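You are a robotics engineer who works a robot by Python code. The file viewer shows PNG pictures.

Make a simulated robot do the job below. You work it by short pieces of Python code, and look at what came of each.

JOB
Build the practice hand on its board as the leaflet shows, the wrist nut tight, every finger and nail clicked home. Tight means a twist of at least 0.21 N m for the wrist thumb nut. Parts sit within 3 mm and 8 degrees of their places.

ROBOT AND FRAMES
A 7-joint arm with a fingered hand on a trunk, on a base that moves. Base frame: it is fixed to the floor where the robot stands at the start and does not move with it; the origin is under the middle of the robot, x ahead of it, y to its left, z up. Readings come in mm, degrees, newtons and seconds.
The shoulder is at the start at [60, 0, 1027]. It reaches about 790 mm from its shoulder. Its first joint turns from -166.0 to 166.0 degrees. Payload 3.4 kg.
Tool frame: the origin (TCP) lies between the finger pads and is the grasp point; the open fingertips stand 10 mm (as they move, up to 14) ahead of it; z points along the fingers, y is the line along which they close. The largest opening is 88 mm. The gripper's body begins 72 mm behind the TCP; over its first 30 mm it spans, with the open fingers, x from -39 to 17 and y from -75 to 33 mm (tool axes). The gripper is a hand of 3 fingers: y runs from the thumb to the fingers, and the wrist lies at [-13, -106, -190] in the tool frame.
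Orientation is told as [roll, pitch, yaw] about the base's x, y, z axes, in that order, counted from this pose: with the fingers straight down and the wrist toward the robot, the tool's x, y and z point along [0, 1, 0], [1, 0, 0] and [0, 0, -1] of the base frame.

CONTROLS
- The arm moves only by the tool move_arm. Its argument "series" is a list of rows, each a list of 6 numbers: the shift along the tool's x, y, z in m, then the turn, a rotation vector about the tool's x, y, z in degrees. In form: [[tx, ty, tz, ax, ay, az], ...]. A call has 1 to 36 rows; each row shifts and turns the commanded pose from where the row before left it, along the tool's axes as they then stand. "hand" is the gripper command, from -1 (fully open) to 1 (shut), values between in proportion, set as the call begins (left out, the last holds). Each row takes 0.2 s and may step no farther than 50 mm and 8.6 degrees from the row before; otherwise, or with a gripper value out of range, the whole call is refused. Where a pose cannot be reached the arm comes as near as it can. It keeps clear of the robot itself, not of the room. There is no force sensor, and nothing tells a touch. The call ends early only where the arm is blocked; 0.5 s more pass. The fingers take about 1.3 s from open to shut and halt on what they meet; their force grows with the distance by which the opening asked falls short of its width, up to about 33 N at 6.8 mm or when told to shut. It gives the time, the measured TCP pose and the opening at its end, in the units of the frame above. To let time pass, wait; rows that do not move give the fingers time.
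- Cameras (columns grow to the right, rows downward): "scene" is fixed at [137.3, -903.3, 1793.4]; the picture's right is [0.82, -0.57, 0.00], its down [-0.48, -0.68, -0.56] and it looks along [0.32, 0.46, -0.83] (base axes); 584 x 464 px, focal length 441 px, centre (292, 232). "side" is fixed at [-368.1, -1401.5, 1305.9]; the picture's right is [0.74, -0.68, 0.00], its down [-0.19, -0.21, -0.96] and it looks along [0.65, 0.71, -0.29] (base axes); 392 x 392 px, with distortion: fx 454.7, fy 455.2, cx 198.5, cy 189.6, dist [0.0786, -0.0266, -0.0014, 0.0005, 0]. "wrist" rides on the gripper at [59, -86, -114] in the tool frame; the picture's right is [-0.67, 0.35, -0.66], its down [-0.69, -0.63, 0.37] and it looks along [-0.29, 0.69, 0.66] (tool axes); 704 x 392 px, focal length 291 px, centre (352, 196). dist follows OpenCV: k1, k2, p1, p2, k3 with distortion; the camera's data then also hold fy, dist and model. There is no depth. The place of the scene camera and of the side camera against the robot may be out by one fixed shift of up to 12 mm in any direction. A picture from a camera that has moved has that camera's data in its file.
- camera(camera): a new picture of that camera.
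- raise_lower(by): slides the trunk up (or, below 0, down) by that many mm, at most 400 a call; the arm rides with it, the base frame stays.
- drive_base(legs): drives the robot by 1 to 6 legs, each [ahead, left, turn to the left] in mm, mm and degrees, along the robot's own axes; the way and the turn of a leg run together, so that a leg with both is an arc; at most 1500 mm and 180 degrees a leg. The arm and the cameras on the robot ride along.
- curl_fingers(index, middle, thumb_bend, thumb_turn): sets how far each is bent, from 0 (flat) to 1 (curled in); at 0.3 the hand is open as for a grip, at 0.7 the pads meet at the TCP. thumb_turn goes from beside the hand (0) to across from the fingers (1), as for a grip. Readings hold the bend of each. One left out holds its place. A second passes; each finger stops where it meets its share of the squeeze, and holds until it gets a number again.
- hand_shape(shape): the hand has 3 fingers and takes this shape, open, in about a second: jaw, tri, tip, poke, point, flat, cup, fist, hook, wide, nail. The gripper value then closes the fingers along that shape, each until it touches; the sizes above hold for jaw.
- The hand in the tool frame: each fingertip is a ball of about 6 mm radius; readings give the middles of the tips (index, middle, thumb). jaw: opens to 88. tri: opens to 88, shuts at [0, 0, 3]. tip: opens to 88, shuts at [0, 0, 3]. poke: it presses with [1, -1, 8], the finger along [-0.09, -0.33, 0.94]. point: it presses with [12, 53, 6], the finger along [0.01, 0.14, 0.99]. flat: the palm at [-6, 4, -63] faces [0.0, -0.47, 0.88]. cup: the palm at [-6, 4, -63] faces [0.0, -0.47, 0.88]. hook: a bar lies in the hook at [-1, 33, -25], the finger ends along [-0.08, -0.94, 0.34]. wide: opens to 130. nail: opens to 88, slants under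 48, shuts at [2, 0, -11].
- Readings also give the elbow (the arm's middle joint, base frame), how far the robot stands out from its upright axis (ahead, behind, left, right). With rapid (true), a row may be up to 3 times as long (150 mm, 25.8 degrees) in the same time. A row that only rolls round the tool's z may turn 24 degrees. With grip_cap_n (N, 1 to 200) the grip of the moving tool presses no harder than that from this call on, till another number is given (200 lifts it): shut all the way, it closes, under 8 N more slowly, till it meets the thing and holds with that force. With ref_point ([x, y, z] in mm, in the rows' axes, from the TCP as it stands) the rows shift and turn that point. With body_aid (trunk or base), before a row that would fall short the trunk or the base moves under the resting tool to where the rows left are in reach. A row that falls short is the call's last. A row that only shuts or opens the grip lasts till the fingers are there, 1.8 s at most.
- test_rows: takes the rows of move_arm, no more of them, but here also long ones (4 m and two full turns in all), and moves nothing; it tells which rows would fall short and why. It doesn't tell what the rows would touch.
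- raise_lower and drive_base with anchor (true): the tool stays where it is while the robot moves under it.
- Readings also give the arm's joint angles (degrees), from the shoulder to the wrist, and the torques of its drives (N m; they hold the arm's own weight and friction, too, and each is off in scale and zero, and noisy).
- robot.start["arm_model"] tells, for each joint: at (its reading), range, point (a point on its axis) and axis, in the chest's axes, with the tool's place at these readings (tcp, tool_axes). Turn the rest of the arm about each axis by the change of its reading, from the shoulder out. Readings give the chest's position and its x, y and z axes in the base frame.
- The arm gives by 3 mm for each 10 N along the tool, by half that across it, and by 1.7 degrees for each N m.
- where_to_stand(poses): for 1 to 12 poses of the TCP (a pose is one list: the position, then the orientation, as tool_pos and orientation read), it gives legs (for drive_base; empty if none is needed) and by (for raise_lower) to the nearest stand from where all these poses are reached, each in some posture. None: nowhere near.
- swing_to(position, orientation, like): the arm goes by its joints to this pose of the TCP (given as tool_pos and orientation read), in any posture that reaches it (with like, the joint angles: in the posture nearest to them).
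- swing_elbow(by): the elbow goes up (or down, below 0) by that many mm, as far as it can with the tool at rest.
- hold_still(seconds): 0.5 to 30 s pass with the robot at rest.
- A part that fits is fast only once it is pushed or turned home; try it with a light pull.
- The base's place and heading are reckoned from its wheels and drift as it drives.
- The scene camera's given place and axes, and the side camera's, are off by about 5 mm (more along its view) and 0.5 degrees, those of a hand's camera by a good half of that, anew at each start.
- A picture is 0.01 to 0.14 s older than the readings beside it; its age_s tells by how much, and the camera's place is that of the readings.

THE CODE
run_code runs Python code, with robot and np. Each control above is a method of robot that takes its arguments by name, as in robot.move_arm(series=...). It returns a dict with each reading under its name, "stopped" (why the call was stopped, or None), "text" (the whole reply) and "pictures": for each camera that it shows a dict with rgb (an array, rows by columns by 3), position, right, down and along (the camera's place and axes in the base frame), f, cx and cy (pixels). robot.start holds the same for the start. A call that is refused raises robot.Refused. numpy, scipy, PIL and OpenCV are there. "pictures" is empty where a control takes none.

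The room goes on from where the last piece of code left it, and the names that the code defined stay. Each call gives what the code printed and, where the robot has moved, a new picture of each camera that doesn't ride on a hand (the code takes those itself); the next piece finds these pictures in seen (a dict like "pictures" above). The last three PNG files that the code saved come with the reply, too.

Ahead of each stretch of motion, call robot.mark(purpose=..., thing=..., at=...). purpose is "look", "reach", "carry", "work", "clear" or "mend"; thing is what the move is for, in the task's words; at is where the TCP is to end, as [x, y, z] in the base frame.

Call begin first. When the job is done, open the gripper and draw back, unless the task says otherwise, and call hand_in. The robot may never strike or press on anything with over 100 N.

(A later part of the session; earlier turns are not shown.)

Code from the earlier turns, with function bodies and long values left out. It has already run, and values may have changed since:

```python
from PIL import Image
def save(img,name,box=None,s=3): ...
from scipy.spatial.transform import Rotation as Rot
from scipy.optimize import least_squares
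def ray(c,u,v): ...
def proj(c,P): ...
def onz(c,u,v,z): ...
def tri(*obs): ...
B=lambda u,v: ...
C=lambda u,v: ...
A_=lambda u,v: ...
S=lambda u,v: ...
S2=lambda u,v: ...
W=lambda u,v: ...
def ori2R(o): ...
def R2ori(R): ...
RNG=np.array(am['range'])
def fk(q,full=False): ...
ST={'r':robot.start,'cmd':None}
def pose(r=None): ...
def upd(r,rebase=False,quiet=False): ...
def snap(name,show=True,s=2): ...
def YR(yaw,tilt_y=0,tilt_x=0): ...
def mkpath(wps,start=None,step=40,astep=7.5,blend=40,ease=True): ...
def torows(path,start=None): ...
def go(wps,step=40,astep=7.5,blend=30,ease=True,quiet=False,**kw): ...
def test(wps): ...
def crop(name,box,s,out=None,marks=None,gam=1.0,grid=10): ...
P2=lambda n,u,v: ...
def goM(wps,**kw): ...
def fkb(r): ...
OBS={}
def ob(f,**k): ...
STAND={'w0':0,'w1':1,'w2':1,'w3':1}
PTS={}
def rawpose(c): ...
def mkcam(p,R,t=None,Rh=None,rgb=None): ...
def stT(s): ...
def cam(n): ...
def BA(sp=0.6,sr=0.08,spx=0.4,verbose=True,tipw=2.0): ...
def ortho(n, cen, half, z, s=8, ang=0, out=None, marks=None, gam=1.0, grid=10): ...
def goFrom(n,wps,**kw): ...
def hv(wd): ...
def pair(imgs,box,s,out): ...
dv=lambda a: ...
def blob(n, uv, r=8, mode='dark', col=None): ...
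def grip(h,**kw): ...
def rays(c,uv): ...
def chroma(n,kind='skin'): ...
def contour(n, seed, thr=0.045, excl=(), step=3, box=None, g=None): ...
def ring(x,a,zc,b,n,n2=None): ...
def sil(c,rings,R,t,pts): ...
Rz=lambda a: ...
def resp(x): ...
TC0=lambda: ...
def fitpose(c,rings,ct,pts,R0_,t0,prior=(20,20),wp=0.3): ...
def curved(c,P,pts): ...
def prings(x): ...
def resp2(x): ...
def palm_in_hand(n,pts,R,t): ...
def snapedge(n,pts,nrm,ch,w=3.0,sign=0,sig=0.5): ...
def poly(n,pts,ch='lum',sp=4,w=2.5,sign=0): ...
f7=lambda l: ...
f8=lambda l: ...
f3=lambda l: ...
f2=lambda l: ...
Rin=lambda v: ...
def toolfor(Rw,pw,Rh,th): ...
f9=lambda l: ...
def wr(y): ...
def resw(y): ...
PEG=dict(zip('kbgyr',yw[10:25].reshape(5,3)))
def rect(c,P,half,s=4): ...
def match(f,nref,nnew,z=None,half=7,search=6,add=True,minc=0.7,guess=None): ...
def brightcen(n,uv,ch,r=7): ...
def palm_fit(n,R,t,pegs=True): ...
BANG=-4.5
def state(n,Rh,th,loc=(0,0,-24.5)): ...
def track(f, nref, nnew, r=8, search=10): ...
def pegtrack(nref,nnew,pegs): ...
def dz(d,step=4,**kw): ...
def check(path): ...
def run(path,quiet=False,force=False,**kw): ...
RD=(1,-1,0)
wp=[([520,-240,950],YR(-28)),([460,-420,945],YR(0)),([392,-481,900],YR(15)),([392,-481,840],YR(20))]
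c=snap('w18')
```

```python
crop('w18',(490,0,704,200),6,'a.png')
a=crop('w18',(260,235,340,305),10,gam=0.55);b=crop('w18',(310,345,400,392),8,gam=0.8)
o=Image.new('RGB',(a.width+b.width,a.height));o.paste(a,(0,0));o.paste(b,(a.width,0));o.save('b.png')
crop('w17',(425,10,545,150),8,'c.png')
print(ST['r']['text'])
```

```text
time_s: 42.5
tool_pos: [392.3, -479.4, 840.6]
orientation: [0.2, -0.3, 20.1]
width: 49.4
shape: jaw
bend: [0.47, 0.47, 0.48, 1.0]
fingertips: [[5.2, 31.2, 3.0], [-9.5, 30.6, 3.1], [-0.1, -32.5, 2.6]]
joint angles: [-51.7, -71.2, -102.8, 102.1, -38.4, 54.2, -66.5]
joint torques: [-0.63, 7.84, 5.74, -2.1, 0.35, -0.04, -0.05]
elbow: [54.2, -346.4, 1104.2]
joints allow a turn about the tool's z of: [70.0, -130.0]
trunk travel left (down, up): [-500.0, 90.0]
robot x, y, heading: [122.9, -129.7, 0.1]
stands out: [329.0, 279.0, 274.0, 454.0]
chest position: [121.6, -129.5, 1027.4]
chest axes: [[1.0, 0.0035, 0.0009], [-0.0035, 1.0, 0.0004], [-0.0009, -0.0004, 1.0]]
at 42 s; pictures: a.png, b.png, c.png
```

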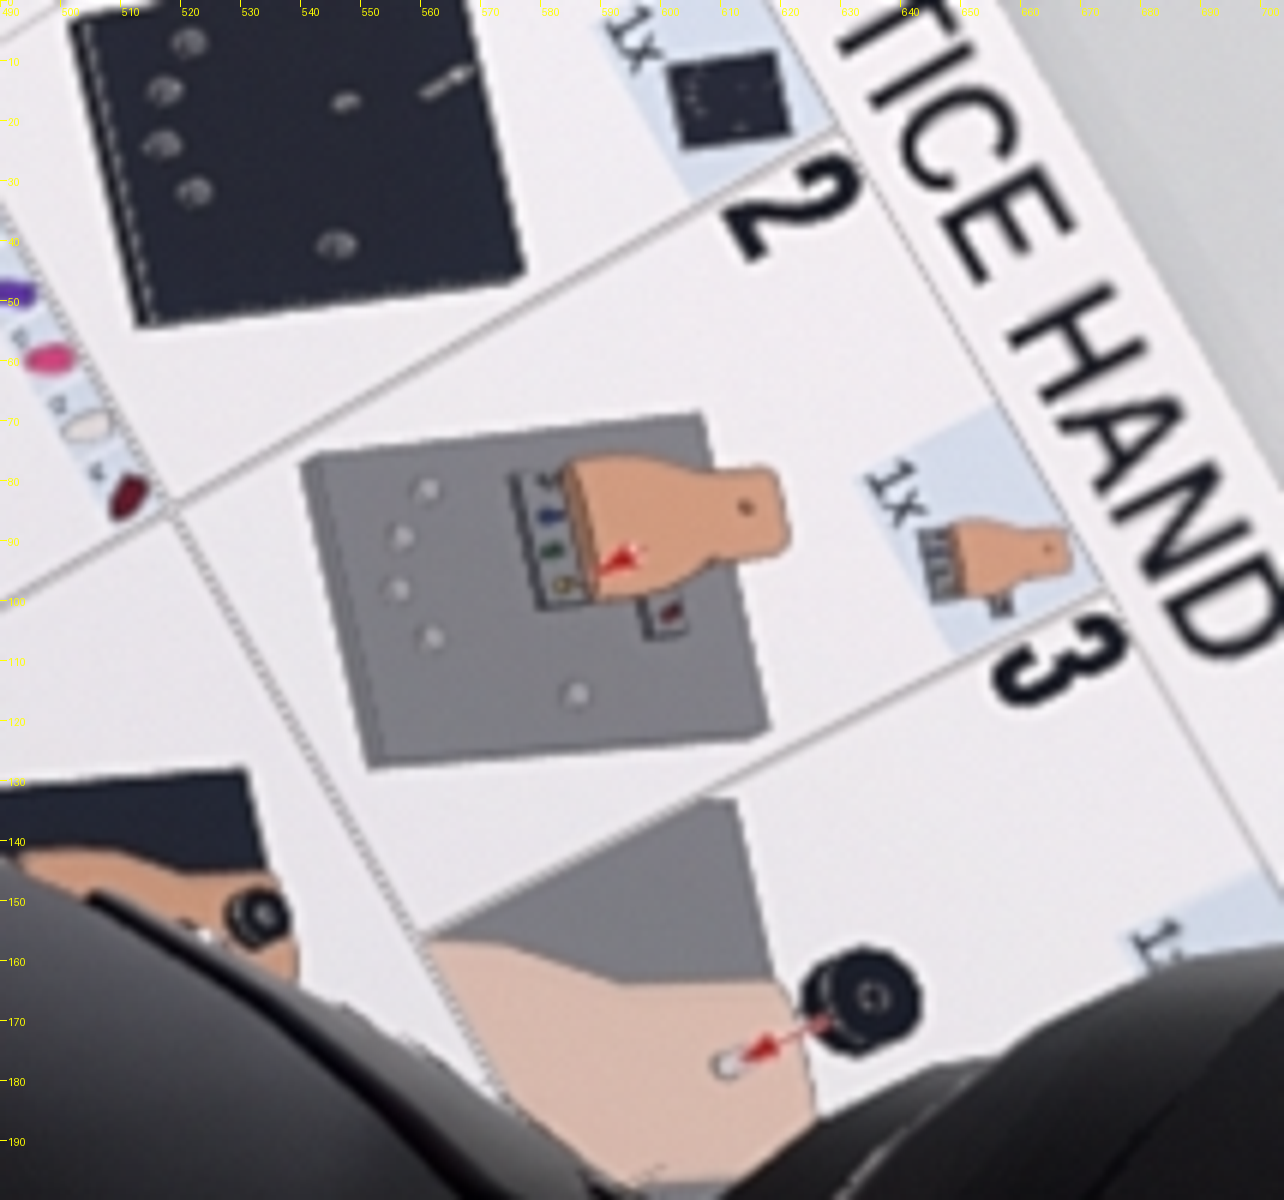

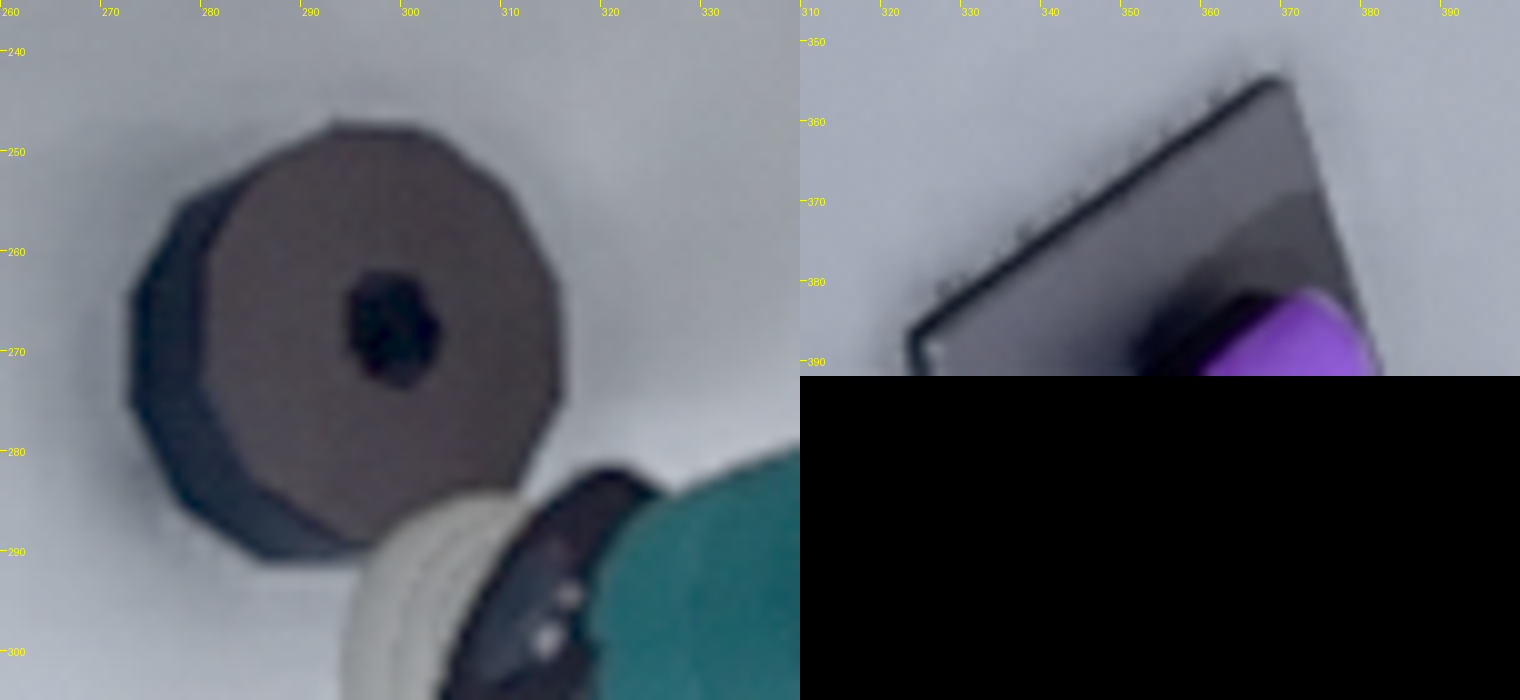

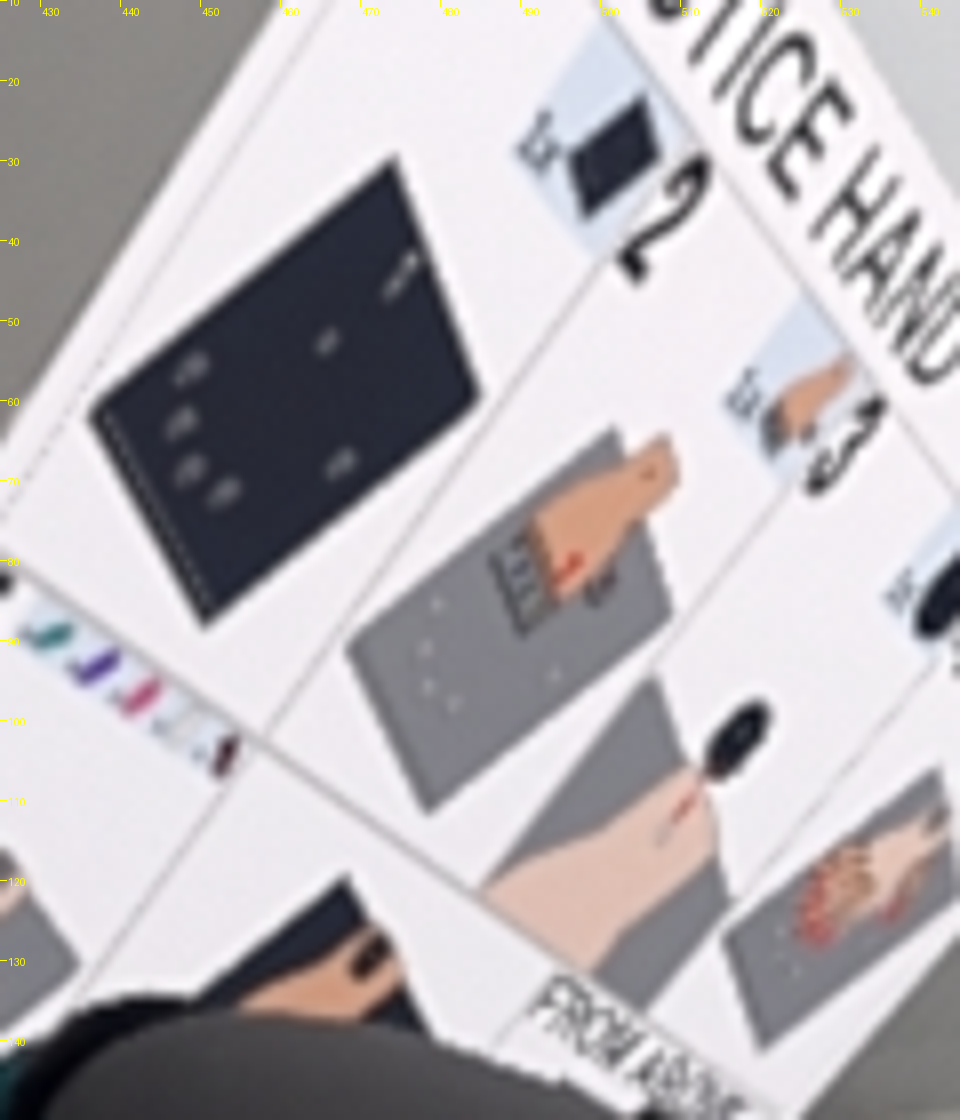

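```python
a18=lambda u,v:(490+u/6,v/6);a17=lambda u,v:(425+u/8,10+v/8);a1=lambda u,v:(260+u/5,v/5)
ob('lfa',w18=a18(703,411),w17=a17(616,425),w1=a1(686,50))
ob('lfb',w18=a18(368,773),w17=a17(428,817),w1=a1(572,273))
ob('lfc',w18=a18(247,766),w17=a17(347,872),w1=a1(513,284))
ob('lfd',w18=a18(135,330),w17=a17(205,632),w1=a1(407,43))
ob('lfe',w18=a18(172,510),w17=a17(264,738),w1=a1(450,148))
ob('nut0',w18=(299.3,268.0))
ob('stripB',w18=(370.3,354.5),w2=(231.3,278.5),w1=(277.7,192))
BA(verbose=['nut','lf','strip','B_stud','red'])
```

```text
HE dt [-2.42 -0.73 -1.42] +- [0.73 0.66 0.99] dr [ 0.07 -0.    0.08] +- [0.12 0.1  0.11] cost 51.5 stands {2: array([-1.09,  0.93, -0.28])}
  w1 [ 0.4   0.29  0.51  0.04 -0.06  0.04]
  w10 [ 0.52 -0.37 -0.3   0.02 -0.03 -0.02]
  w11 [ 0.34 -0.08  0.76 -0.04 -0.01 -0.02]
  w12 [-0.09  0.19 -0.43 -0.01  0.    0.01]
  w14 [-0.44 -0.23  0.31 -0.01  0.01  0.02]
  w15 [ 0.15 -0.01 -0.07  0.02  0.02  0.03]
  w16 [-0.33  0.15  0.03  0.01  0.   -0.  ]
  w17 [-0.21 -0.29 -0.16 -0.02  0.01 -0.03]
  w18 [ 0.17  0.04 -0.17 -0.    0.03  0.  ]
  w2 [-0.33  0.03  0.   -0.01  0.01  0.03]
  w3 [-0.71 -0.04  0.56 -0.08  0.03  0.07]
  w4 [-0.19  0.27  0.1   0.02 -0.03 -0.  ]
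  w5 [ 0.5  -0.13 -0.44  0.    0.03 -0.01]
  w6 [ 0.45 -0.29 -0.23  0.03  0.02 -0.1 ]
  w7 [ 0.14 -0.35 -0.15  0.02 -0.05 -0.06]
  w8 [-0.29  0.22 -0.12  0.01 -0.01  0.03]
  w9 [-0.11  0.66 -0.07  0.04  0.01  0.  ]
  nut0 [ 394.25 -481.24  794.24] {'w1': 0.5, 'w2': 0.3, 'w3': 0.1, 'w4': 0.0, 'w18': 0.1}
  lf1 [ 645.88 -637.29  795.7 ] {'w2': 0.1, 'w3': 0.4, 'w1': 0.5, 'w4': 0.3, 'w5': 0.2, 'w6': 0.7, 'w8': 0.4}
  lf2 [ 641.55 -713.27  795.63] {'w2': 0.0, 'w3': 0.1, 'w5': 0.2, 'w8': 0.4}
  lf3 [ 695.91 -590.91  872.93] {'w1': 0.3, 'w2': 0.2}
  lf4 [ 651.74 -546.78  796.37] {'w1': 0.5, 'w2': 0.5, 'w3': 0.5, 'w5': 0.2, 'w6': 0.5, 'w7': 0.1, 'w8': 0.4}
  lf5 [ 665.31 -461.55  818.61] {'w1': 0.2, 'w2': 0.1}
  lf6 [ 698.96 -640.78  882.94] {'w1': 0.2, 'w2': 0.1}
  lfL1 [697.8   58.99 795.49] {'w10': 0.1, 'w11': 0.3, 'w12': 0.1, 'w16': 0.3, 'w14': 0.2, 'w15': 0.2}
  B_stud [613.6   55.17 834.12] {'w10': 0.4, 'w16': 0.1, 'w15': 0.3}
  red_dot0 [ 751.19 -243.22  796.36] {'w16': 0.1, 'w17': 0.1}
  lfa [ 758.85 -490.17  981.74] {'w18': 0.2, 'w17': 0.3, 'w1': 0.1}
  lfb [ 717.49 -519.29  911.81] {'w18': 0.2, 'w17': 0.1, 'w1': 0.4}
  lfc [ 708.27 -506.15  895.47] {'w18': 0.2, 'w17': 0.1, 'w1': 0.2}
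  lfd [ 724.51 -418.54  914.21] {'w18': 0.1, 'w17': 0.0, 'w1': 0.1}
  lfe [ 718.18 -454.04  905.28] {'w18': 0.4, 'w17': 0.4, 'w1': 0.5}
  stripB [ 415.13 -565.87  781.4 ] {'w18': 0.0, 'w2': 0.3, 'w1': 0.4}
at 42 s; pictures: none, as the robot has not moved
```

```python
NUT=PTS['nut0'].copy();R=YR(20)
G=NUT-R@np.array([-1.3,0,0]);G[2]=792
robot.mark(purpose='reach',thing='wrist thumb nut',at=G.tolist())
goFrom('w18',[(G+[0,0,25],R),(G,R)],step=16,blend=10)
c=snap('w19',show=False);STAND['w19']=2
c=cam('w19');u=proj(c,NUT);h=blob('w19',u,8);print(u,h,c['tR'].T@(onz(c,*h,NUT[2])-c['tp']))
crop('w19',(270,160,420,310),6,'a.png',gam=0.6,marks=[u])
```

```text
t 43.8 pos [394.9, -480.6, 792.9] ori [-0.1, 0.1, 20.0] w 49.4 stop None | cmd [ 393.8 -480.   792. ] [ 0.  0. 20.]
   q [-56.3, -69.9, -112.4, 100.7, -33.6, 47.2, -73.2] tq [-0.31, 9.02, 5.33, -1.73, 0.35, -0.11, -0.04] chest [121.4, -129.7, 1025.7]
[341.6 248.3] (339.92, 247.09) [-1.   1.2 -0.8]
at 44 s; pictures: scene, side, a.png
```

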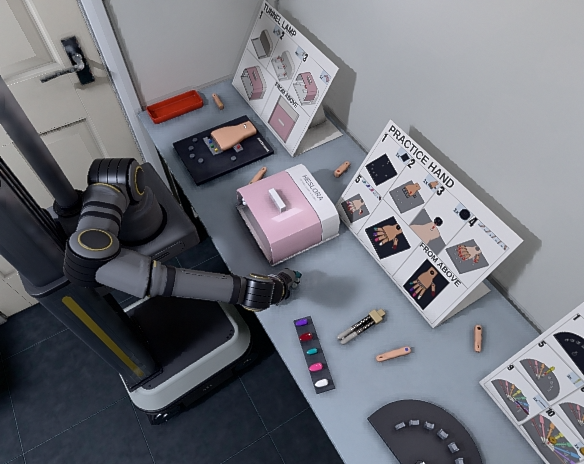

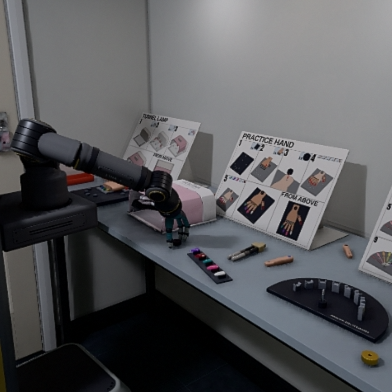

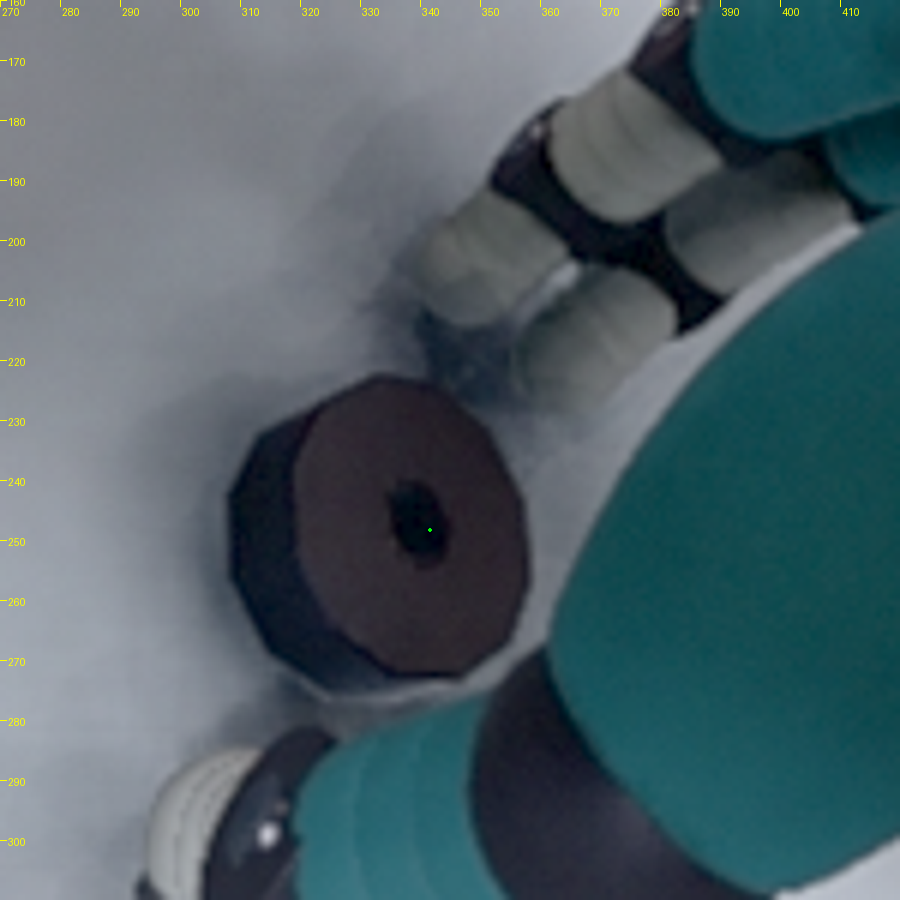

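```python
grip(1,grip_cap_n=14)
c=snap('w20',show=False);STAND['w20']=2
crop('w20',(270,160,420,310),6,'a.png',gam=0.6)
STUD=PTS['B_stud'].copy();p0=ST['cmd'][0]
for ye in (90,110,130):
    wp=[(p0+[0,0,60],YR(20)),([440,-450,940],YR(15)),([540,-300,950],YR(20)),([580,-80,930],YR(60)),([613,55,870],YR(ye)),([613,55,835],YR(ye))]
    print(ye,check(mkpath(wp,step=42,blend=45)))
    for y2 in (-50,-70,-90):
        print('   ',y2,check(mkpath(wp+[([613,55,835],YR(30)),([613,55,835],YR(y2))],step=42,blend=45))[1][:200])
```

```text
t 45.6 pos [394.7, -480.7, 792.8] ori [-0.1, 0.1, 20.0] w 19.5 stop None | cmd [ 393.8 -480.   792. ] [ 0.  0. 20.]
   q [-56.3, -69.9, -112.5, 100.8, -33.6, 47.1, -73.2] tq [-0.3, 8.44, 5.6, -1.96, 0.33, -0.05, -0.01] chest [121.3, -129.7, 1025.8]
   tips [[5.0, 13.6, 2.6], [-9.3, 14.5, 3.3], [0.0, -18.0, 1.7]] bend [0.63, 0.62, 0.59, 1.0]
90 (True, 'every row is in reach\nfingertips at the last pose, as now bent (base frame): [[609.0, 68.0, 830.0], [623.0, 69.0, 830.0], [614.0, 36.0, 831.0]]')
    -50 would fall short: row 14 (row 14: joint 1 at its end (1 is at the shoulder); short by 1.0 mm and 6.0 degrees; another posture of the arm reaches the last pose; with body_aid the robot looks for a plac
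    -70 would fall short: row 20, 21, 22 (row 20: joint 1, 2 at its end (1 is at the shoulder); short by 2.0 mm and 11.0 degrees; another posture of the arm reaches the last pose; with body_aid the robot look
    -90 would fall short: row 20, 21, 22, 23 (row 20: joint 1, 2 at its end (1 is at the shoulder); short by 2.0 mm and 9.0 degrees; another posture of the arm reaches the last pose; with body_aid the robot l
110 (True, 'every row is in reach\nfingertips at the last pose, as now bent (base frame): [[605.0, 65.0, 830.0], [617.0, 71.0, 830.0], [620.0, 37.0, 831.0]]')
    -50 every row is in reach
fingertips at the last pose, as now bent (base frame): [[627.0, 46.0, 830.0], [617.0, 37.0, 830.0], [602.0, 68.0, 831.0]]
    -70 would fall short: row 23, 24, 25 (row 23: joint 1, 2 at its end (1 is at the shoulder); short by 2.0 mm and 11.0 degrees; another posture of the arm reaches the last pose; with body_aid the robot look
    -90 would fall short: row 17, 23, 24, 25, 26 (row 17: joint 1 at its end (1 is at the shoulder); short by 0.0 mm and 13.0 degrees; another posture of the arm reaches the last pose; with body_aid the robot
130 (True, 'every row is in reach\nfingertips at the last pose, as now bent (base frame): [[602.0, 61.0, 830.0], [612.0, 71.0, 830.0], [626.0, 40.0, 831.0]]')
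    -50 every row is in reach
fingertips at the last pose, as now bent (base frame): [[627.0, 46.0, 830.0], [617.0, 36.0, 830.0], [602.0, 68.0, 831.0]]
    -70 would fall short: row 25, 26, 27 (row 25: joint 1, 2 at its end (1 is at the shoulder); short by 1.0 mm and 4.0 degrees; another posture of the arm reaches the last pose; with body_aid the robot looks
    -90 would fall short: row 26, 27, 28, 29 (row 26: joint 1, 2 at its end (1 is at the shoulder); short by 3.0 mm and 16.0 degrees; another posture of the arm reaches the last pose; with body_aid the robot
at 46 s; pictures: scene, side, a.png
```

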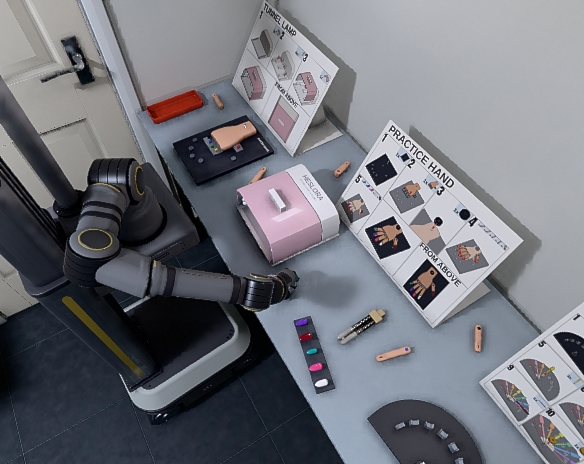

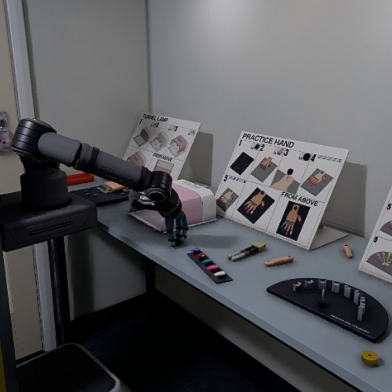

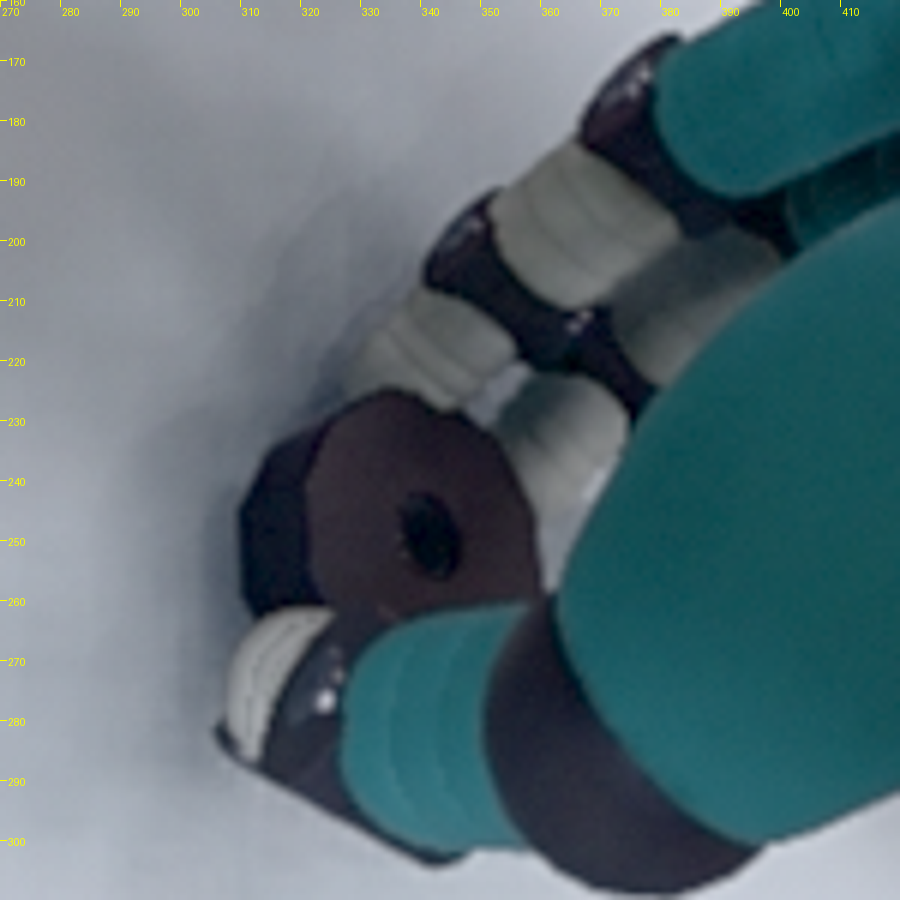

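```python
def chest():
    r=ST['r'];return np.array(r['chest position']),np.array(r['chest axes']).T
def fkw(q,full=False):
    o,C=chest();p,R,ps,axs=fk(np.array(q,float),True)
    return (o+C@p,C@R,o+ps@C.T,axs@C.T) if full else (o+C@p,C@R)
def ik(p,R,q0,fix=None,wq=1e-3):
    q0=np.array(q0,float)
    def res(q):
        p1,R1=fkw(q);r=[p1-p,Rot.from_matrix(R1@R.T).as_rotvec(degrees=True)*5,(q-q0)*wq]
        if fix: r.append([q[fix[0]]-fix[1]])
        return np.concatenate(r)
    s=least_squares(res,np.clip(q0,RNG[:,0]+.1,RNG[:,1]-.1),bounds=(RNG[:,0],RNG[:,1]));return s.x,float(np.linalg.norm(s.fun[:6]))
for q3 in(-30,0,30):
    q=[-20,40,q3,80,0,50,0]
    for y in (130,100,60,20,-20,-60,-90):
        q,e=ik(np.array([613,55,835.]),YR(y),q,(2,q3));print(q3,y,q,round(e,1))
qn=ST['r']['joint angles']
qa,e=ik(np.array([420,-470,950.]),YR(20),qn,wq=0.01);print(qa,e)
for q3 in (-30,0):
  for tgt,y in (([560,-20,950.],70),([530,-300,960.],20)):
    qb,e=ik(np.array(tgt),YR(y),[-20,20,q3,100,0,50,-60],(2,q3));print('to',qb,e)
    for s in np.linspace(0,1,6):
        p,R,ps,_=fkw(qa+s*(qb-qa),True);print('   ',p,R2ori(R),'elbow',ps[3])
```

```text
-30 130 [ -28.9   58.8  -30.    64.4   55.5   90.  -137.5] 0.0
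-30 100 [ -31.2   47.7  -30.    84.9   64.6   71.  -124. ] 0.0
-30 60 [ -37.8   34.8  -30.   106.6   78.8   41.7 -106.3] 0.0
-30 20 [-48.9  28.6 -30.  116.3  85.3   9.8 -75.1] 0.0
-30 -20 [-58.3  33.  -30.  109.5 142.4 -23.5 -91.8] 0.0
-30 -60 [-58.4  45.1 -30.   89.5 160.3 -55.2 -72.2] 0.0
-30 -90 [-46.6  53.4 -19.4  70.2 164.  -79.2 -52. ] 2.6
0 130 [ -12.2   55.     0.    64.3   32.6   81.5 -128.7] 0.0
0 100 [  -9.9   43.5   -0.    84.9   43.9   60.1 -115.5] 0.0
0 60 [-12.3  31.1  -0.  106.6  61.9  30.2 -99.3] 0.0
0 20 [ -21.9   25.3    0.   116.3  137.5   -1.9 -135.8] 0.0
0 -20 [-32.4  29.4  -0.  109.5 117.6 -32.6 -75.6] 0.0
0 -60 [-36.2  41.    0.   89.5 137.4 -62.1 -58.8] 0.0
0 -90 [-34.6  52.1  -0.   69.6 150.1 -82.7 -44.8] 0.0
30 130 [   4.5   58.8   30.    64.3    8.2   77.2 -116.9] 0.0
30 100 [  11.4   47.7   30.    84.9   19.3   53.1 -101.8] 0.0
30 60 [ 13.1  34.8  30.  106.6  33.3  21.  -80.2] 0.0
30 20 [  5.   28.6  30.  116.3  91.9 -12.3 -98.8] 0.0
30 -20 [ -6.5  33.   30.  109.5 102.  -43.8 -69.1] 0.0
30 -60 [-13.9  45.1  30.   89.5 118.1 -72.7 -50. ] 0.0
30 -90 [-16.7  56.1  30.   69.6 128.6 -91.  -35.1] 0.0
[-53.4 -56.2 -95.4  97.6 -23.6  61.4 -64.1] 0.0006544169840056805
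to [-28.8   9.9 -30.  113.9  50.5  55.3 -99.4] 3.0157894347128825e-05
    [ 420. -470.  950.] [-0. -0. 20.] elbow [  80.6 -325.3 1168.4]
    [ 469.  -409.5 1048.1] [-9.9 -3.9 29.8] elbow [  93.1 -282.7 1219.8]
    [ 516.3 -315.6 1095.6] [-15.8  -3.2  41.6] elbow [ 119.  -234.8 1258.2]
    [ 553.9 -208.9 1087. ] [-15.8  -0.7  53.2] elbow [ 157.  -186.7 1281.2]
    [ 571.  -107.2 1031.9] [-10.1   1.   63.2] elbow [ 203.9 -143.5 1287.5]
    [560. -20. 950.] [ 0.  0. 70.] elbow [ 255.6 -108.8 1277.5]
to [ 12.    4.4 -30.  117.8  47.5  49.4 -90.5] 3.483093830229831e-05
    [ 420. -470.  950.] [-0. -0. 20.] elbow [  80.6 -325.3 1168.4]
    [ 428.  -446.8 1044.3] [-9.  -4.8 20.2] elbow [  69.5 -270.9 1216.4]
    [ 450.4 -403.3 1091.5] [-14.4  -5.4  22.1] elbow [  84.2 -216.8 1253.5]
    [ 483.7 -359.1 1086.4] [-14.6  -3.5  23.6] elbow [ 121.4 -174.7 1277.5]
    [ 514.4 -325.2 1036.8] [-9.5 -1.3 23.2] elbow [ 172.8 -153.3 1287.5]
    [ 530. -300.  960.] [ 0.  0. 20.] elbow [ 227.4 -156.5 1283.4]
to [ -0.7   8.7  -0.  113.9  45.2  52.3 -96.1] 3.226089033649557e-05
    [ 420. -470.  950.] [-0. -0. 20.] elbow [  80.6 -325.3 1168.4]
    [ 460.9 -417.7 1075.9] [-14.3  -4.8  28.1] elbow [  79.4 -271.6 1221.5]
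    [ 508.  -321.4 1132.5] [-22.8  -2.4  39.5] elbow [ 101.  -215.8 1260.4]
    [ 552.3 -212.5 1112. ] [-22.4   2.5  51.4] elbow [ 142.7 -168.6 1282.8]
    [ 573.7 -111.4 1037.3] [-13.7   4.3  62.3] elbow [ 197.3 -138.1 1288.2]
    [560. -20. 950.] [ 0.  0. 70.] elbow [ 255.6 -128.4 1278.3]
to [ 41.1   3.8  -0.  117.8  45.   48.1 -88.9] 3.888173016351987e-05
    [ 420. -470.  950.] [-0. -0. 20.] elbow [  80.6 -325.3 1168.4]
    [ 417.7 -453.1 1073.1] [-13.2  -6.   18.7] elbow [  57.1 -257.  1218.5]
    [ 438.7 -405.  1130.6] [-21.2  -5.2  20.5] elbow [  72.1 -190.8 1256.4]
    [ 478.8 -359.3 1114.6] [-21.2  -1.2  22.3] elbow [ 116.9 -147.3 1279.8]
    [ 513.6 -328.  1045.4] [-13.4   1.4  22.6] elbow [ 173.6 -138.1 1288.4]
    [ 530. -300.  960.] [ 0.  0. 20.] elbow [ 221.4 -163.3 1283.6]
at 46 s; pictures: none, as the robot has not moved
```

```python
robot.mark(purpose='carry',thing='wrist thumb nut',at=[613,55,836])
p0=ST['cmd'][0]
wp=[(p0+[0,0,70],YR(20)),([435,-455,940],YR(18)),([535,-300,950],YR(25)),([595,-70,930],YR(55)),([610,5,882],YR(75))]
go(wp,step=42,blend=45)
c=snap('w21');STAND['w21']=2
```

```text
t 50.5 pos [611.5, 2.2, 879.0] ori [0.2, 0.3, 74.9] w 18.1 stop None | cmd [610.   5. 882.] [ 0.  0. 75.]
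   q [-130.9, -56.9, -107.0, 101.0, -28.9, 42.0, -51.0] tq [-0.39, 8.43, 5.58, -3.13, 0.32, -0.16, 0.03] chest [122.5, -129.1, 1025.0]
at 51 s; pictures: scene, side, w21.png
```

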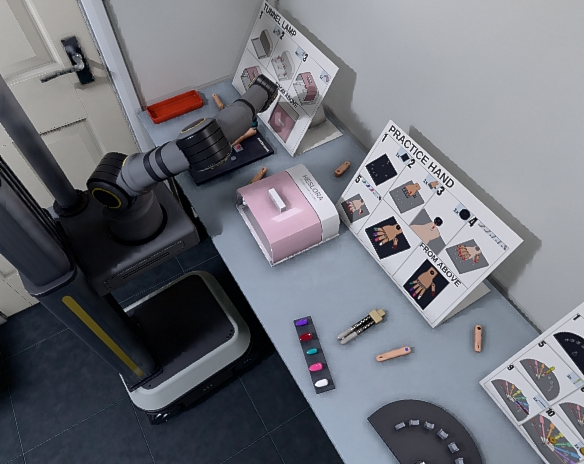

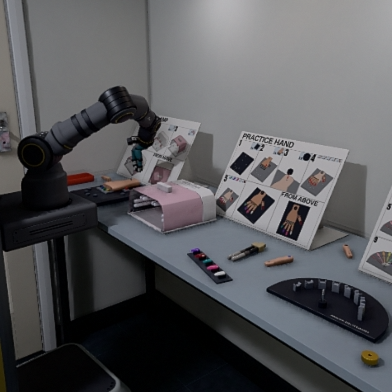

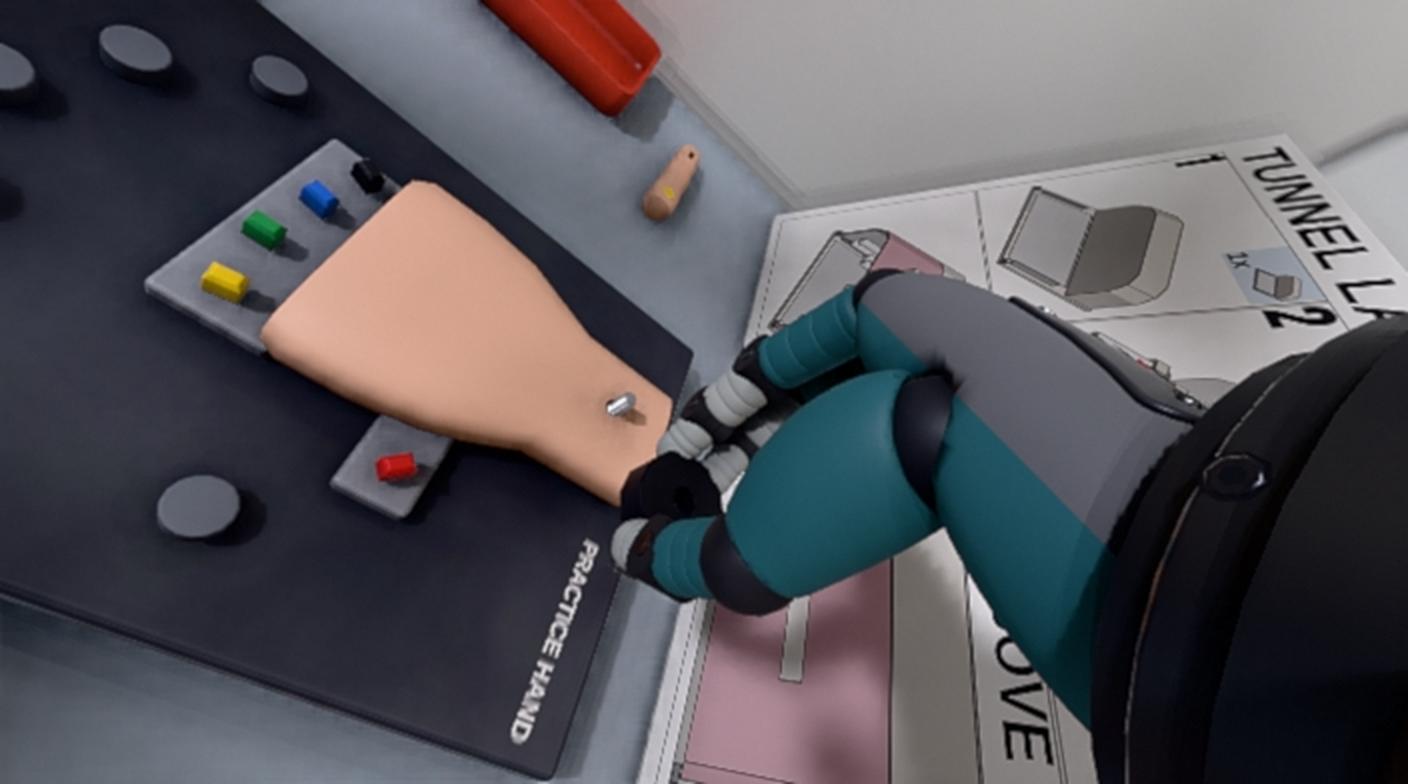

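```python
for k in 'PTED': match('B_t'+k,'w10','w21')
match('B_pad5','w9','w21',half=9)
crop('w21',(90,70,210,165),12,'a.png',gam=0.7)
a=crop('w21',(170,205,230,265),12,gam=0.8);b=crop('w21',(290,180,350,240),12,gam=0.8)
o=Image.new('RGB',(a.width+b.width,a.height));o.paste(a,(0,0));o.paste(b,(a.width,0));o.save('b.png')
a=crop('w20',(295,205,375,285),10,gam=0.5);b=crop('w21',(295,205,375,285),10,gam=0.4)
o=Image.new('RGB',(a.width+b.width,a.height));o.paste(a,(0,0));o.paste(b,(a.width,0));o.save('c.png')
```

```text
B_tP w21 c 0.99 d [1.4 1.7]
   B_tT w21 c 0.99 d [1.5 1.7]
   B_tE w21 c 0.99 d [1.5 1.4]
   B_tD w21 c 0.98 d [1.6 1.2]
   B_pad5 w21 c 0.93 d [0.6 1.8]
at 51 s; pictures: a.png, b.png, c.png
```

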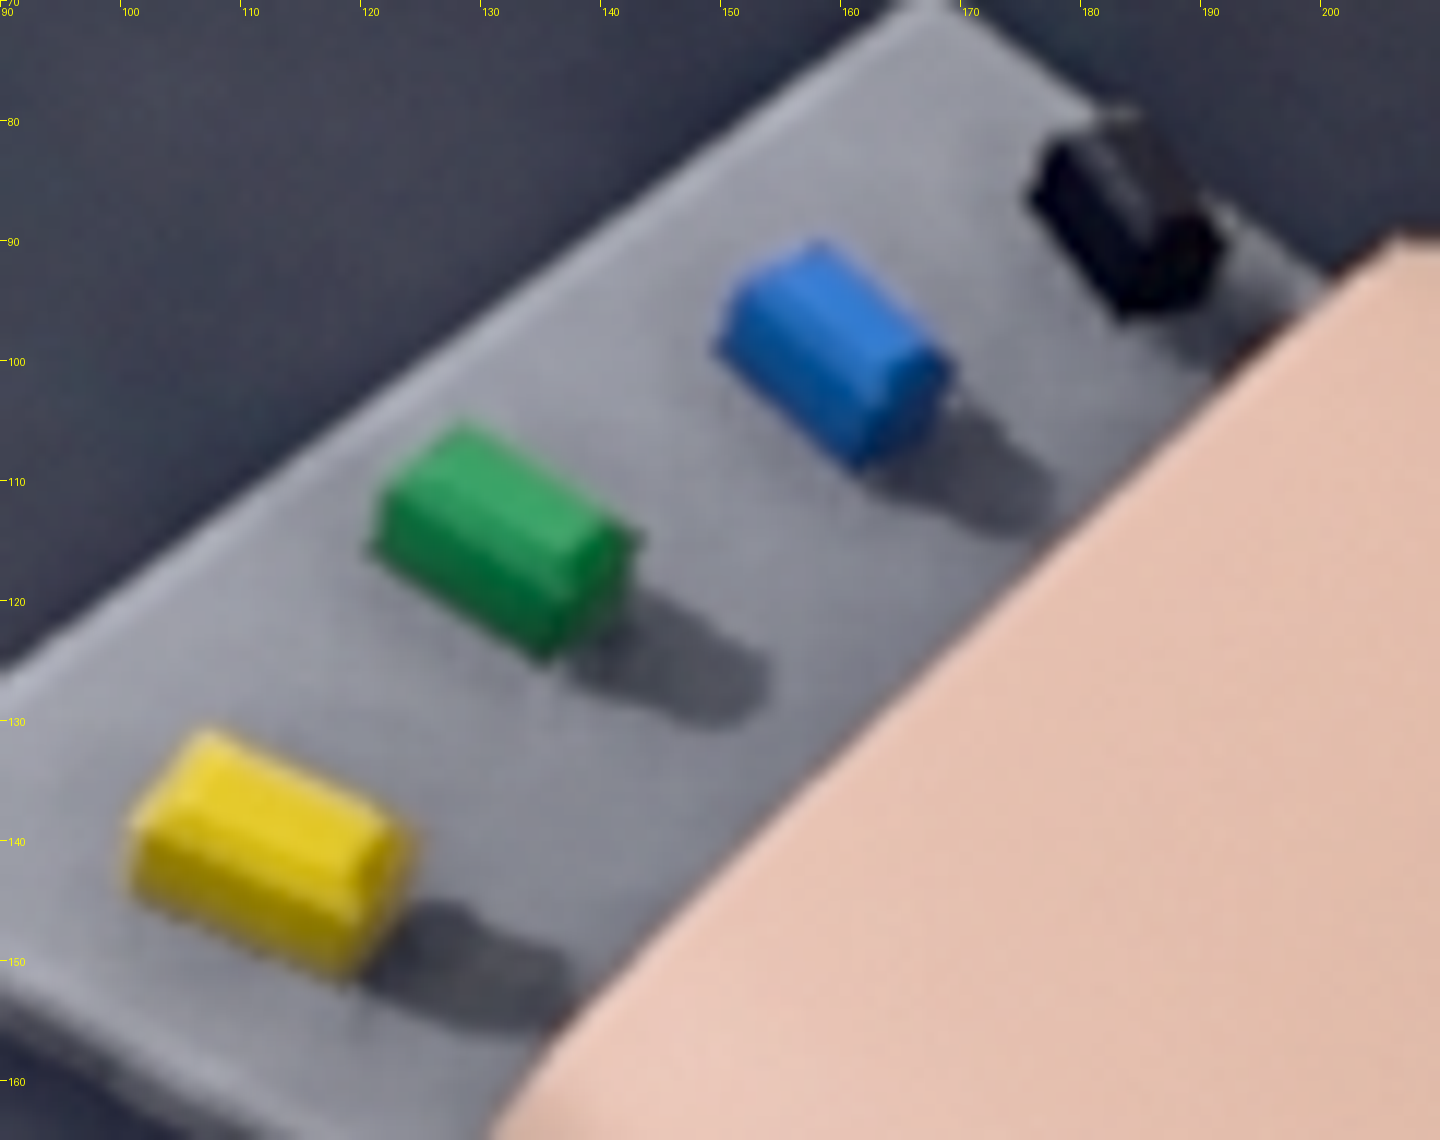

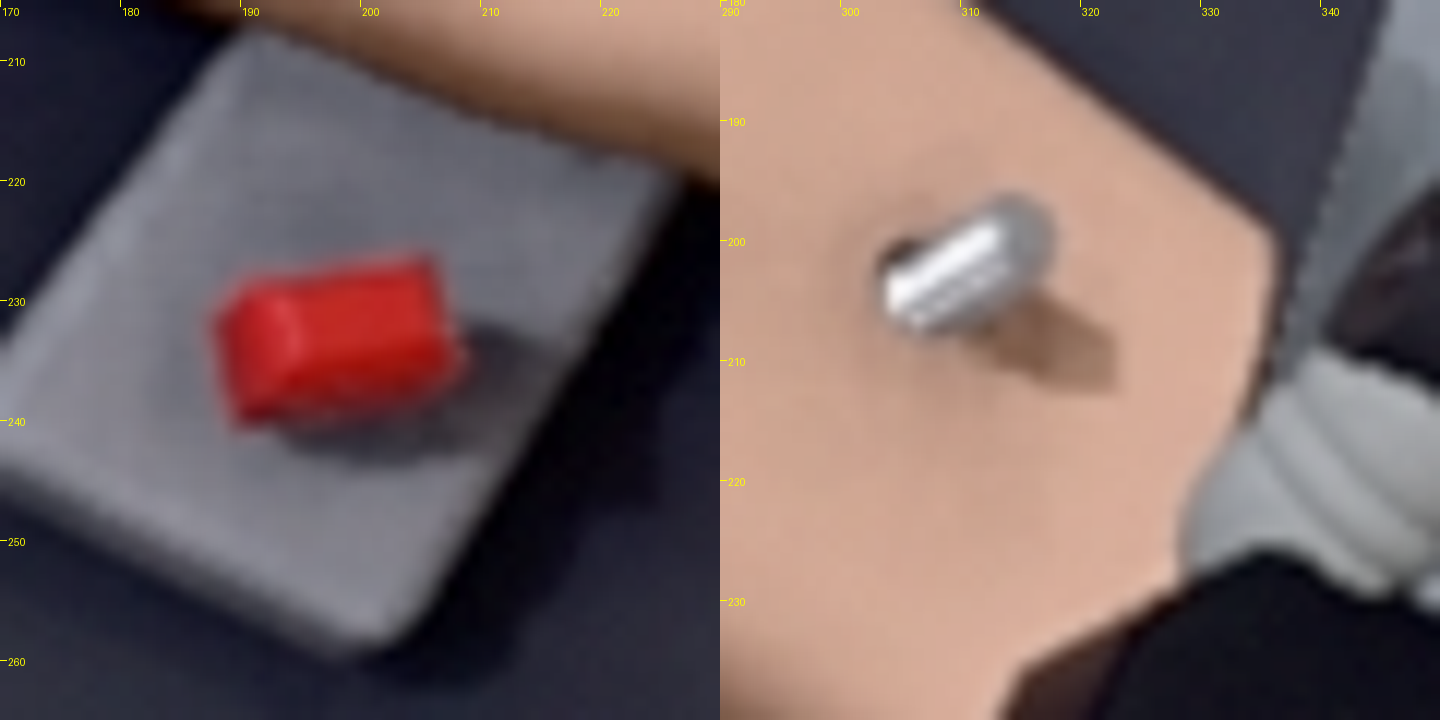

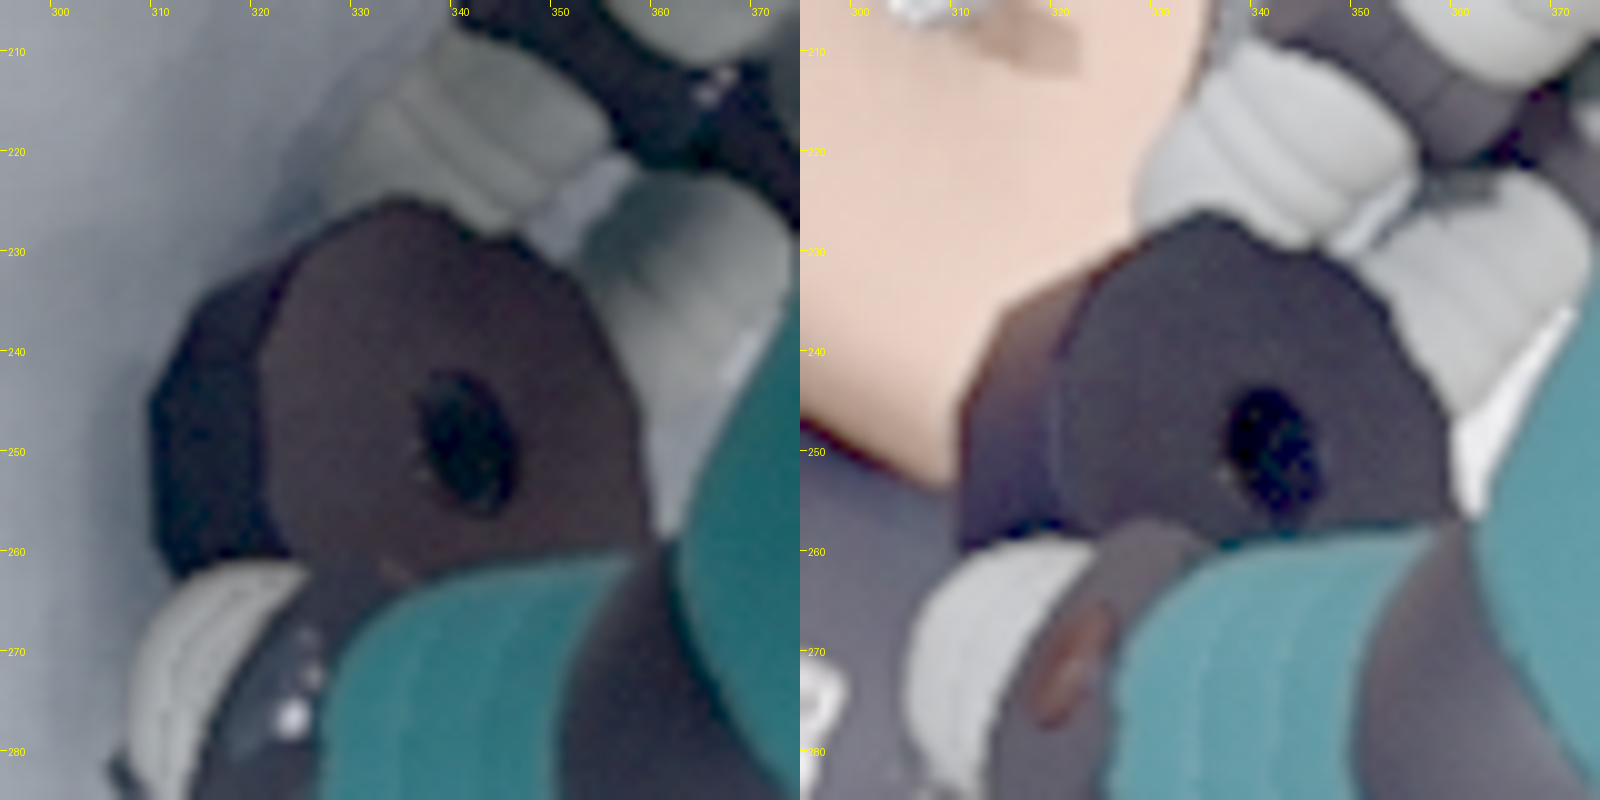

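```python
ob('B_stud',w21=(315.6,199.5))
ob('B_pegy',w21=(113.6,136.7),w16=(276.7,353.5));ob('B_pegg',w21=(132.6,111.0),w16=(251,381.5));ob('B_pegr',w21=(200.5,230.4),w16=(267.5,254.8))
BA(verbose=['B_'])
c=cam('w21')
for k,uv in dict(b=(161,95.7),k=(185.3,84.2)).items(): print(k,onz(c,*uv,814.3),np.r_[PTS['B_stud'][:2],822.4]+Rz(BANG)@PEG[k])
def nutrings(r,h,ph):
    a=np.radians(ph+np.arange(12)*30);return [np.c_[r*np.cos(a),r*np.sin(a),np.full(12,z)] for z in(0,-h)]
fl=lambda l:np.array(l)/10+[295,205];fr=lambda l:(np.array(l)-[800,0])/10+[295,205]
g19=lambda l:np.array(l)/6+[270,160]
s19=poly('w19',g19([(530,570),(521,490),(475,405),(415,378),(378,374),(330,400),(262,432),(229,495),(230,570),(262,645),(325,692),(400,690),(450,678),(505,645)]),sp=3)
s20=np.r_[poly('w20',fl([(153,520),(150,405),(205,303),(290,255),(335,220),(395,197)]),sp=3),poly('w20',fl([(610,350),(640,420),(650,520)]),sp=3)]
s21=np.r_[poly('w21',fr([(960,535),(958,415),(1007,315),(1100,265),(1140,237),(1200,210)]),sp=3),poly('w21',fr([(1440,400),(1455,440),(1457,510)]),sp=3)]
t19=poly('w19',g19([(300,440),(293,490),(297,570),(320,625)]),sp=3,ch='r');t20=poly('w20',fl([(285,285),(258,365),(258,450),(275,530)]),sp=3,ch='r');t21=poly('w21',fr([(1080,300),(1055,370),(1055,450),(1072,520)]),sp=3,ch='b')
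hh={n:blob(n,(341.5,249),10) for n in('w19','w20','w21')};hh['w21']=(342.3,250.5);hh['w20']=(341.8,249.4);print(hh)
T=TC0()
def resn(x):
    r=[]
    for i,(n,sl,tp_) in enumerate([('w19',s19,t19),('w20',s20,t20),('w21',s21,t21)]):
        y=x[2+6*i:8+6*i];rg=nutrings(x[0],x[1],y[5]);R=Rin([y[3],y[4],0]);t=y[:3]
        r+=[sil(T,rg,R,t,sl)/0.4,curved(T,rg[0]@R.T+t,tp_)/0.8,(proj(T,t)-hh[n])/0.3]
    r+=[x[5:7]/0.3,[(x[4]+0.8)/0.4,(x[10]-x[4])/0.7,(x[16]-x[10])/1.0]]
    return np.concatenate(r)
best=min((least_squares(resn,np.r_[14,14.7,np.tile([-1,1,-.8,0,0,ph],3)],loss='soft_l1') for ph in(0,10,20)),key=lambda s:s.cost)
with np.printoptions(precision=2): print(best.x[:2],best.x[2:].reshape(3,6),np.sqrt(np.diag(np.linalg.inv(best.jac.T@best.jac)))[14:],best.cost,sep='\n')
xn=best.x
```

```text
HE dt [-2.54 -1.4  -1.73] +- [0.51 0.5  0.9 ] dr [ 0.14 -0.02  0.17] +- [0.11 0.09 0.09] cost 58.6 stands {2: array([-0.8 ,  1.49, -0.25])}
  w1 [ 0.36  0.24  0.51  0.03 -0.07  0.05]
  w10 [ 0.48 -0.28 -0.24  0.03 -0.03 -0.02]
  w11 [ 0.28 -0.08  0.84 -0.04 -0.01 -0.02]
  w12 [-0.14  0.19 -0.35 -0.01  0.    0.01]
  w14 [-0.45 -0.28  0.41 -0.02  0.01  0.02]
  w15 [ 0.15 -0.14 -0.09 -0.01  0.02  0.02]
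  w16 [-0.32  0.31  0.39  0.03 -0.01  0.03]
  w17 [ 0.05 -0.13 -0.07 -0.02  0.   -0.02]
  w18 [ 0.15  0.03 -0.1  -0.01  0.03  0.  ]
  w2 [-0.19  0.03  0.01 -0.02  0.01  0.04]
  w21 [-0.   -0.34 -0.92  0.01  0.01 -0.01]
  w3 [-0.76  0.03  0.53 -0.07  0.03  0.07]
  w4 [-0.17  0.25  0.12  0.02 -0.02 -0.01]
  w5 [ 0.48 -0.14 -0.44  0.    0.03 -0.01]
  w6 [ 0.45 -0.35 -0.24  0.03  0.02 -0.11]
  w7 [ 0.15 -0.41 -0.16  0.03 -0.05 -0.06]
  w8 [-0.38  0.33 -0.15  0.01 -0.01  0.03]
  w9 [-0.19  0.9  -0.    0.04  0.01  0.  ]
  B_pin [553.84  61.26 808.6 ] {'w9': 0.1, 'w10': 0.1}
  B_cBR [642.94 -60.91 797.22] {'w9': 0.2, 'w10': 0.2, 'w16': 0.5}
  B_tP [632.15  12.02 799.01] {'w9': 0.2, 'w10': 0.1, 'w11': 0.1, 'w12': 0.0, 'w16': 0.2, 'w17': 0.3, 'w21': 0.2}
  B_tT [629.61  -7.93 798.88] {'w9': 0.0, 'w10': 0.2, 'w11': 0.0, 'w12': 0.1, 'w14': 0.1, 'w15': 0.0, 'w16': 0.1, 'w17': 0.3, 'w21': 0.2}
  B_tE [628.18 -25.39 798.93] {'w9': 0.1, 'w10': 0.2, 'w11': 0.1, 'w12': 0.1, 'w14': 0.1, 'w15': 0.1, 'w16': 0.2, 'w17': 0.1, 'w21': 0.2}
  B_tD [626.82 -48.08 799.02] {'w9': 0.1, 'w10': 0.3, 'w11': 0.1, 'w12': 0.2, 'w14': 0.1, 'w15': 0.1, 'w16': 0.2, 'w17': 0.0, 'w21': 0.2}
  B_stud [613.93  56.18 834.28] {'w10': 0.3, 'w16': 0.3, 'w15': 0.3, 'w21': 0.3}
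  B_pad5 [521.65 -20.53 805.53] {'w9': 0.0, 'w16': 0.1, 'w17': 0.1, 'w21': 0.1}
  B_pegy [494.41  35.1  814.93] {'w21': 0.3, 'w16': 0.5}
  B_pegg [491.87  56.89 813.84] {'w21': 0.2, 'w16': 0.2}
  B_pegr [557.08   7.22 813.93] {'w21': 0.4, 'w16': 0.6}
b [497.1  77.7 814.3] [496.8  77.3 814.1]
k [502.8  97.6 814.3] [503.2  97.3 814.2]
{'w19': (339.93, 247.1), 'w20': (341.8, 249.4), 'w21': (342.3, 250.5)}
[13.65 10.13]
[[ -0.99   0.95  -0.8   -0.19   0.11  -8.68]
 [ -2.45   0.28  -1.24  -0.36   0.53  -8.89]
 [ -2.96   0.12  -1.04  -1.79  -1.26 -10.69]]
[0.41 0.69 0.92 1.42 0.84 1.56]
22.07804033689566
at 51 s; pictures: none, as the robot has not moved
```

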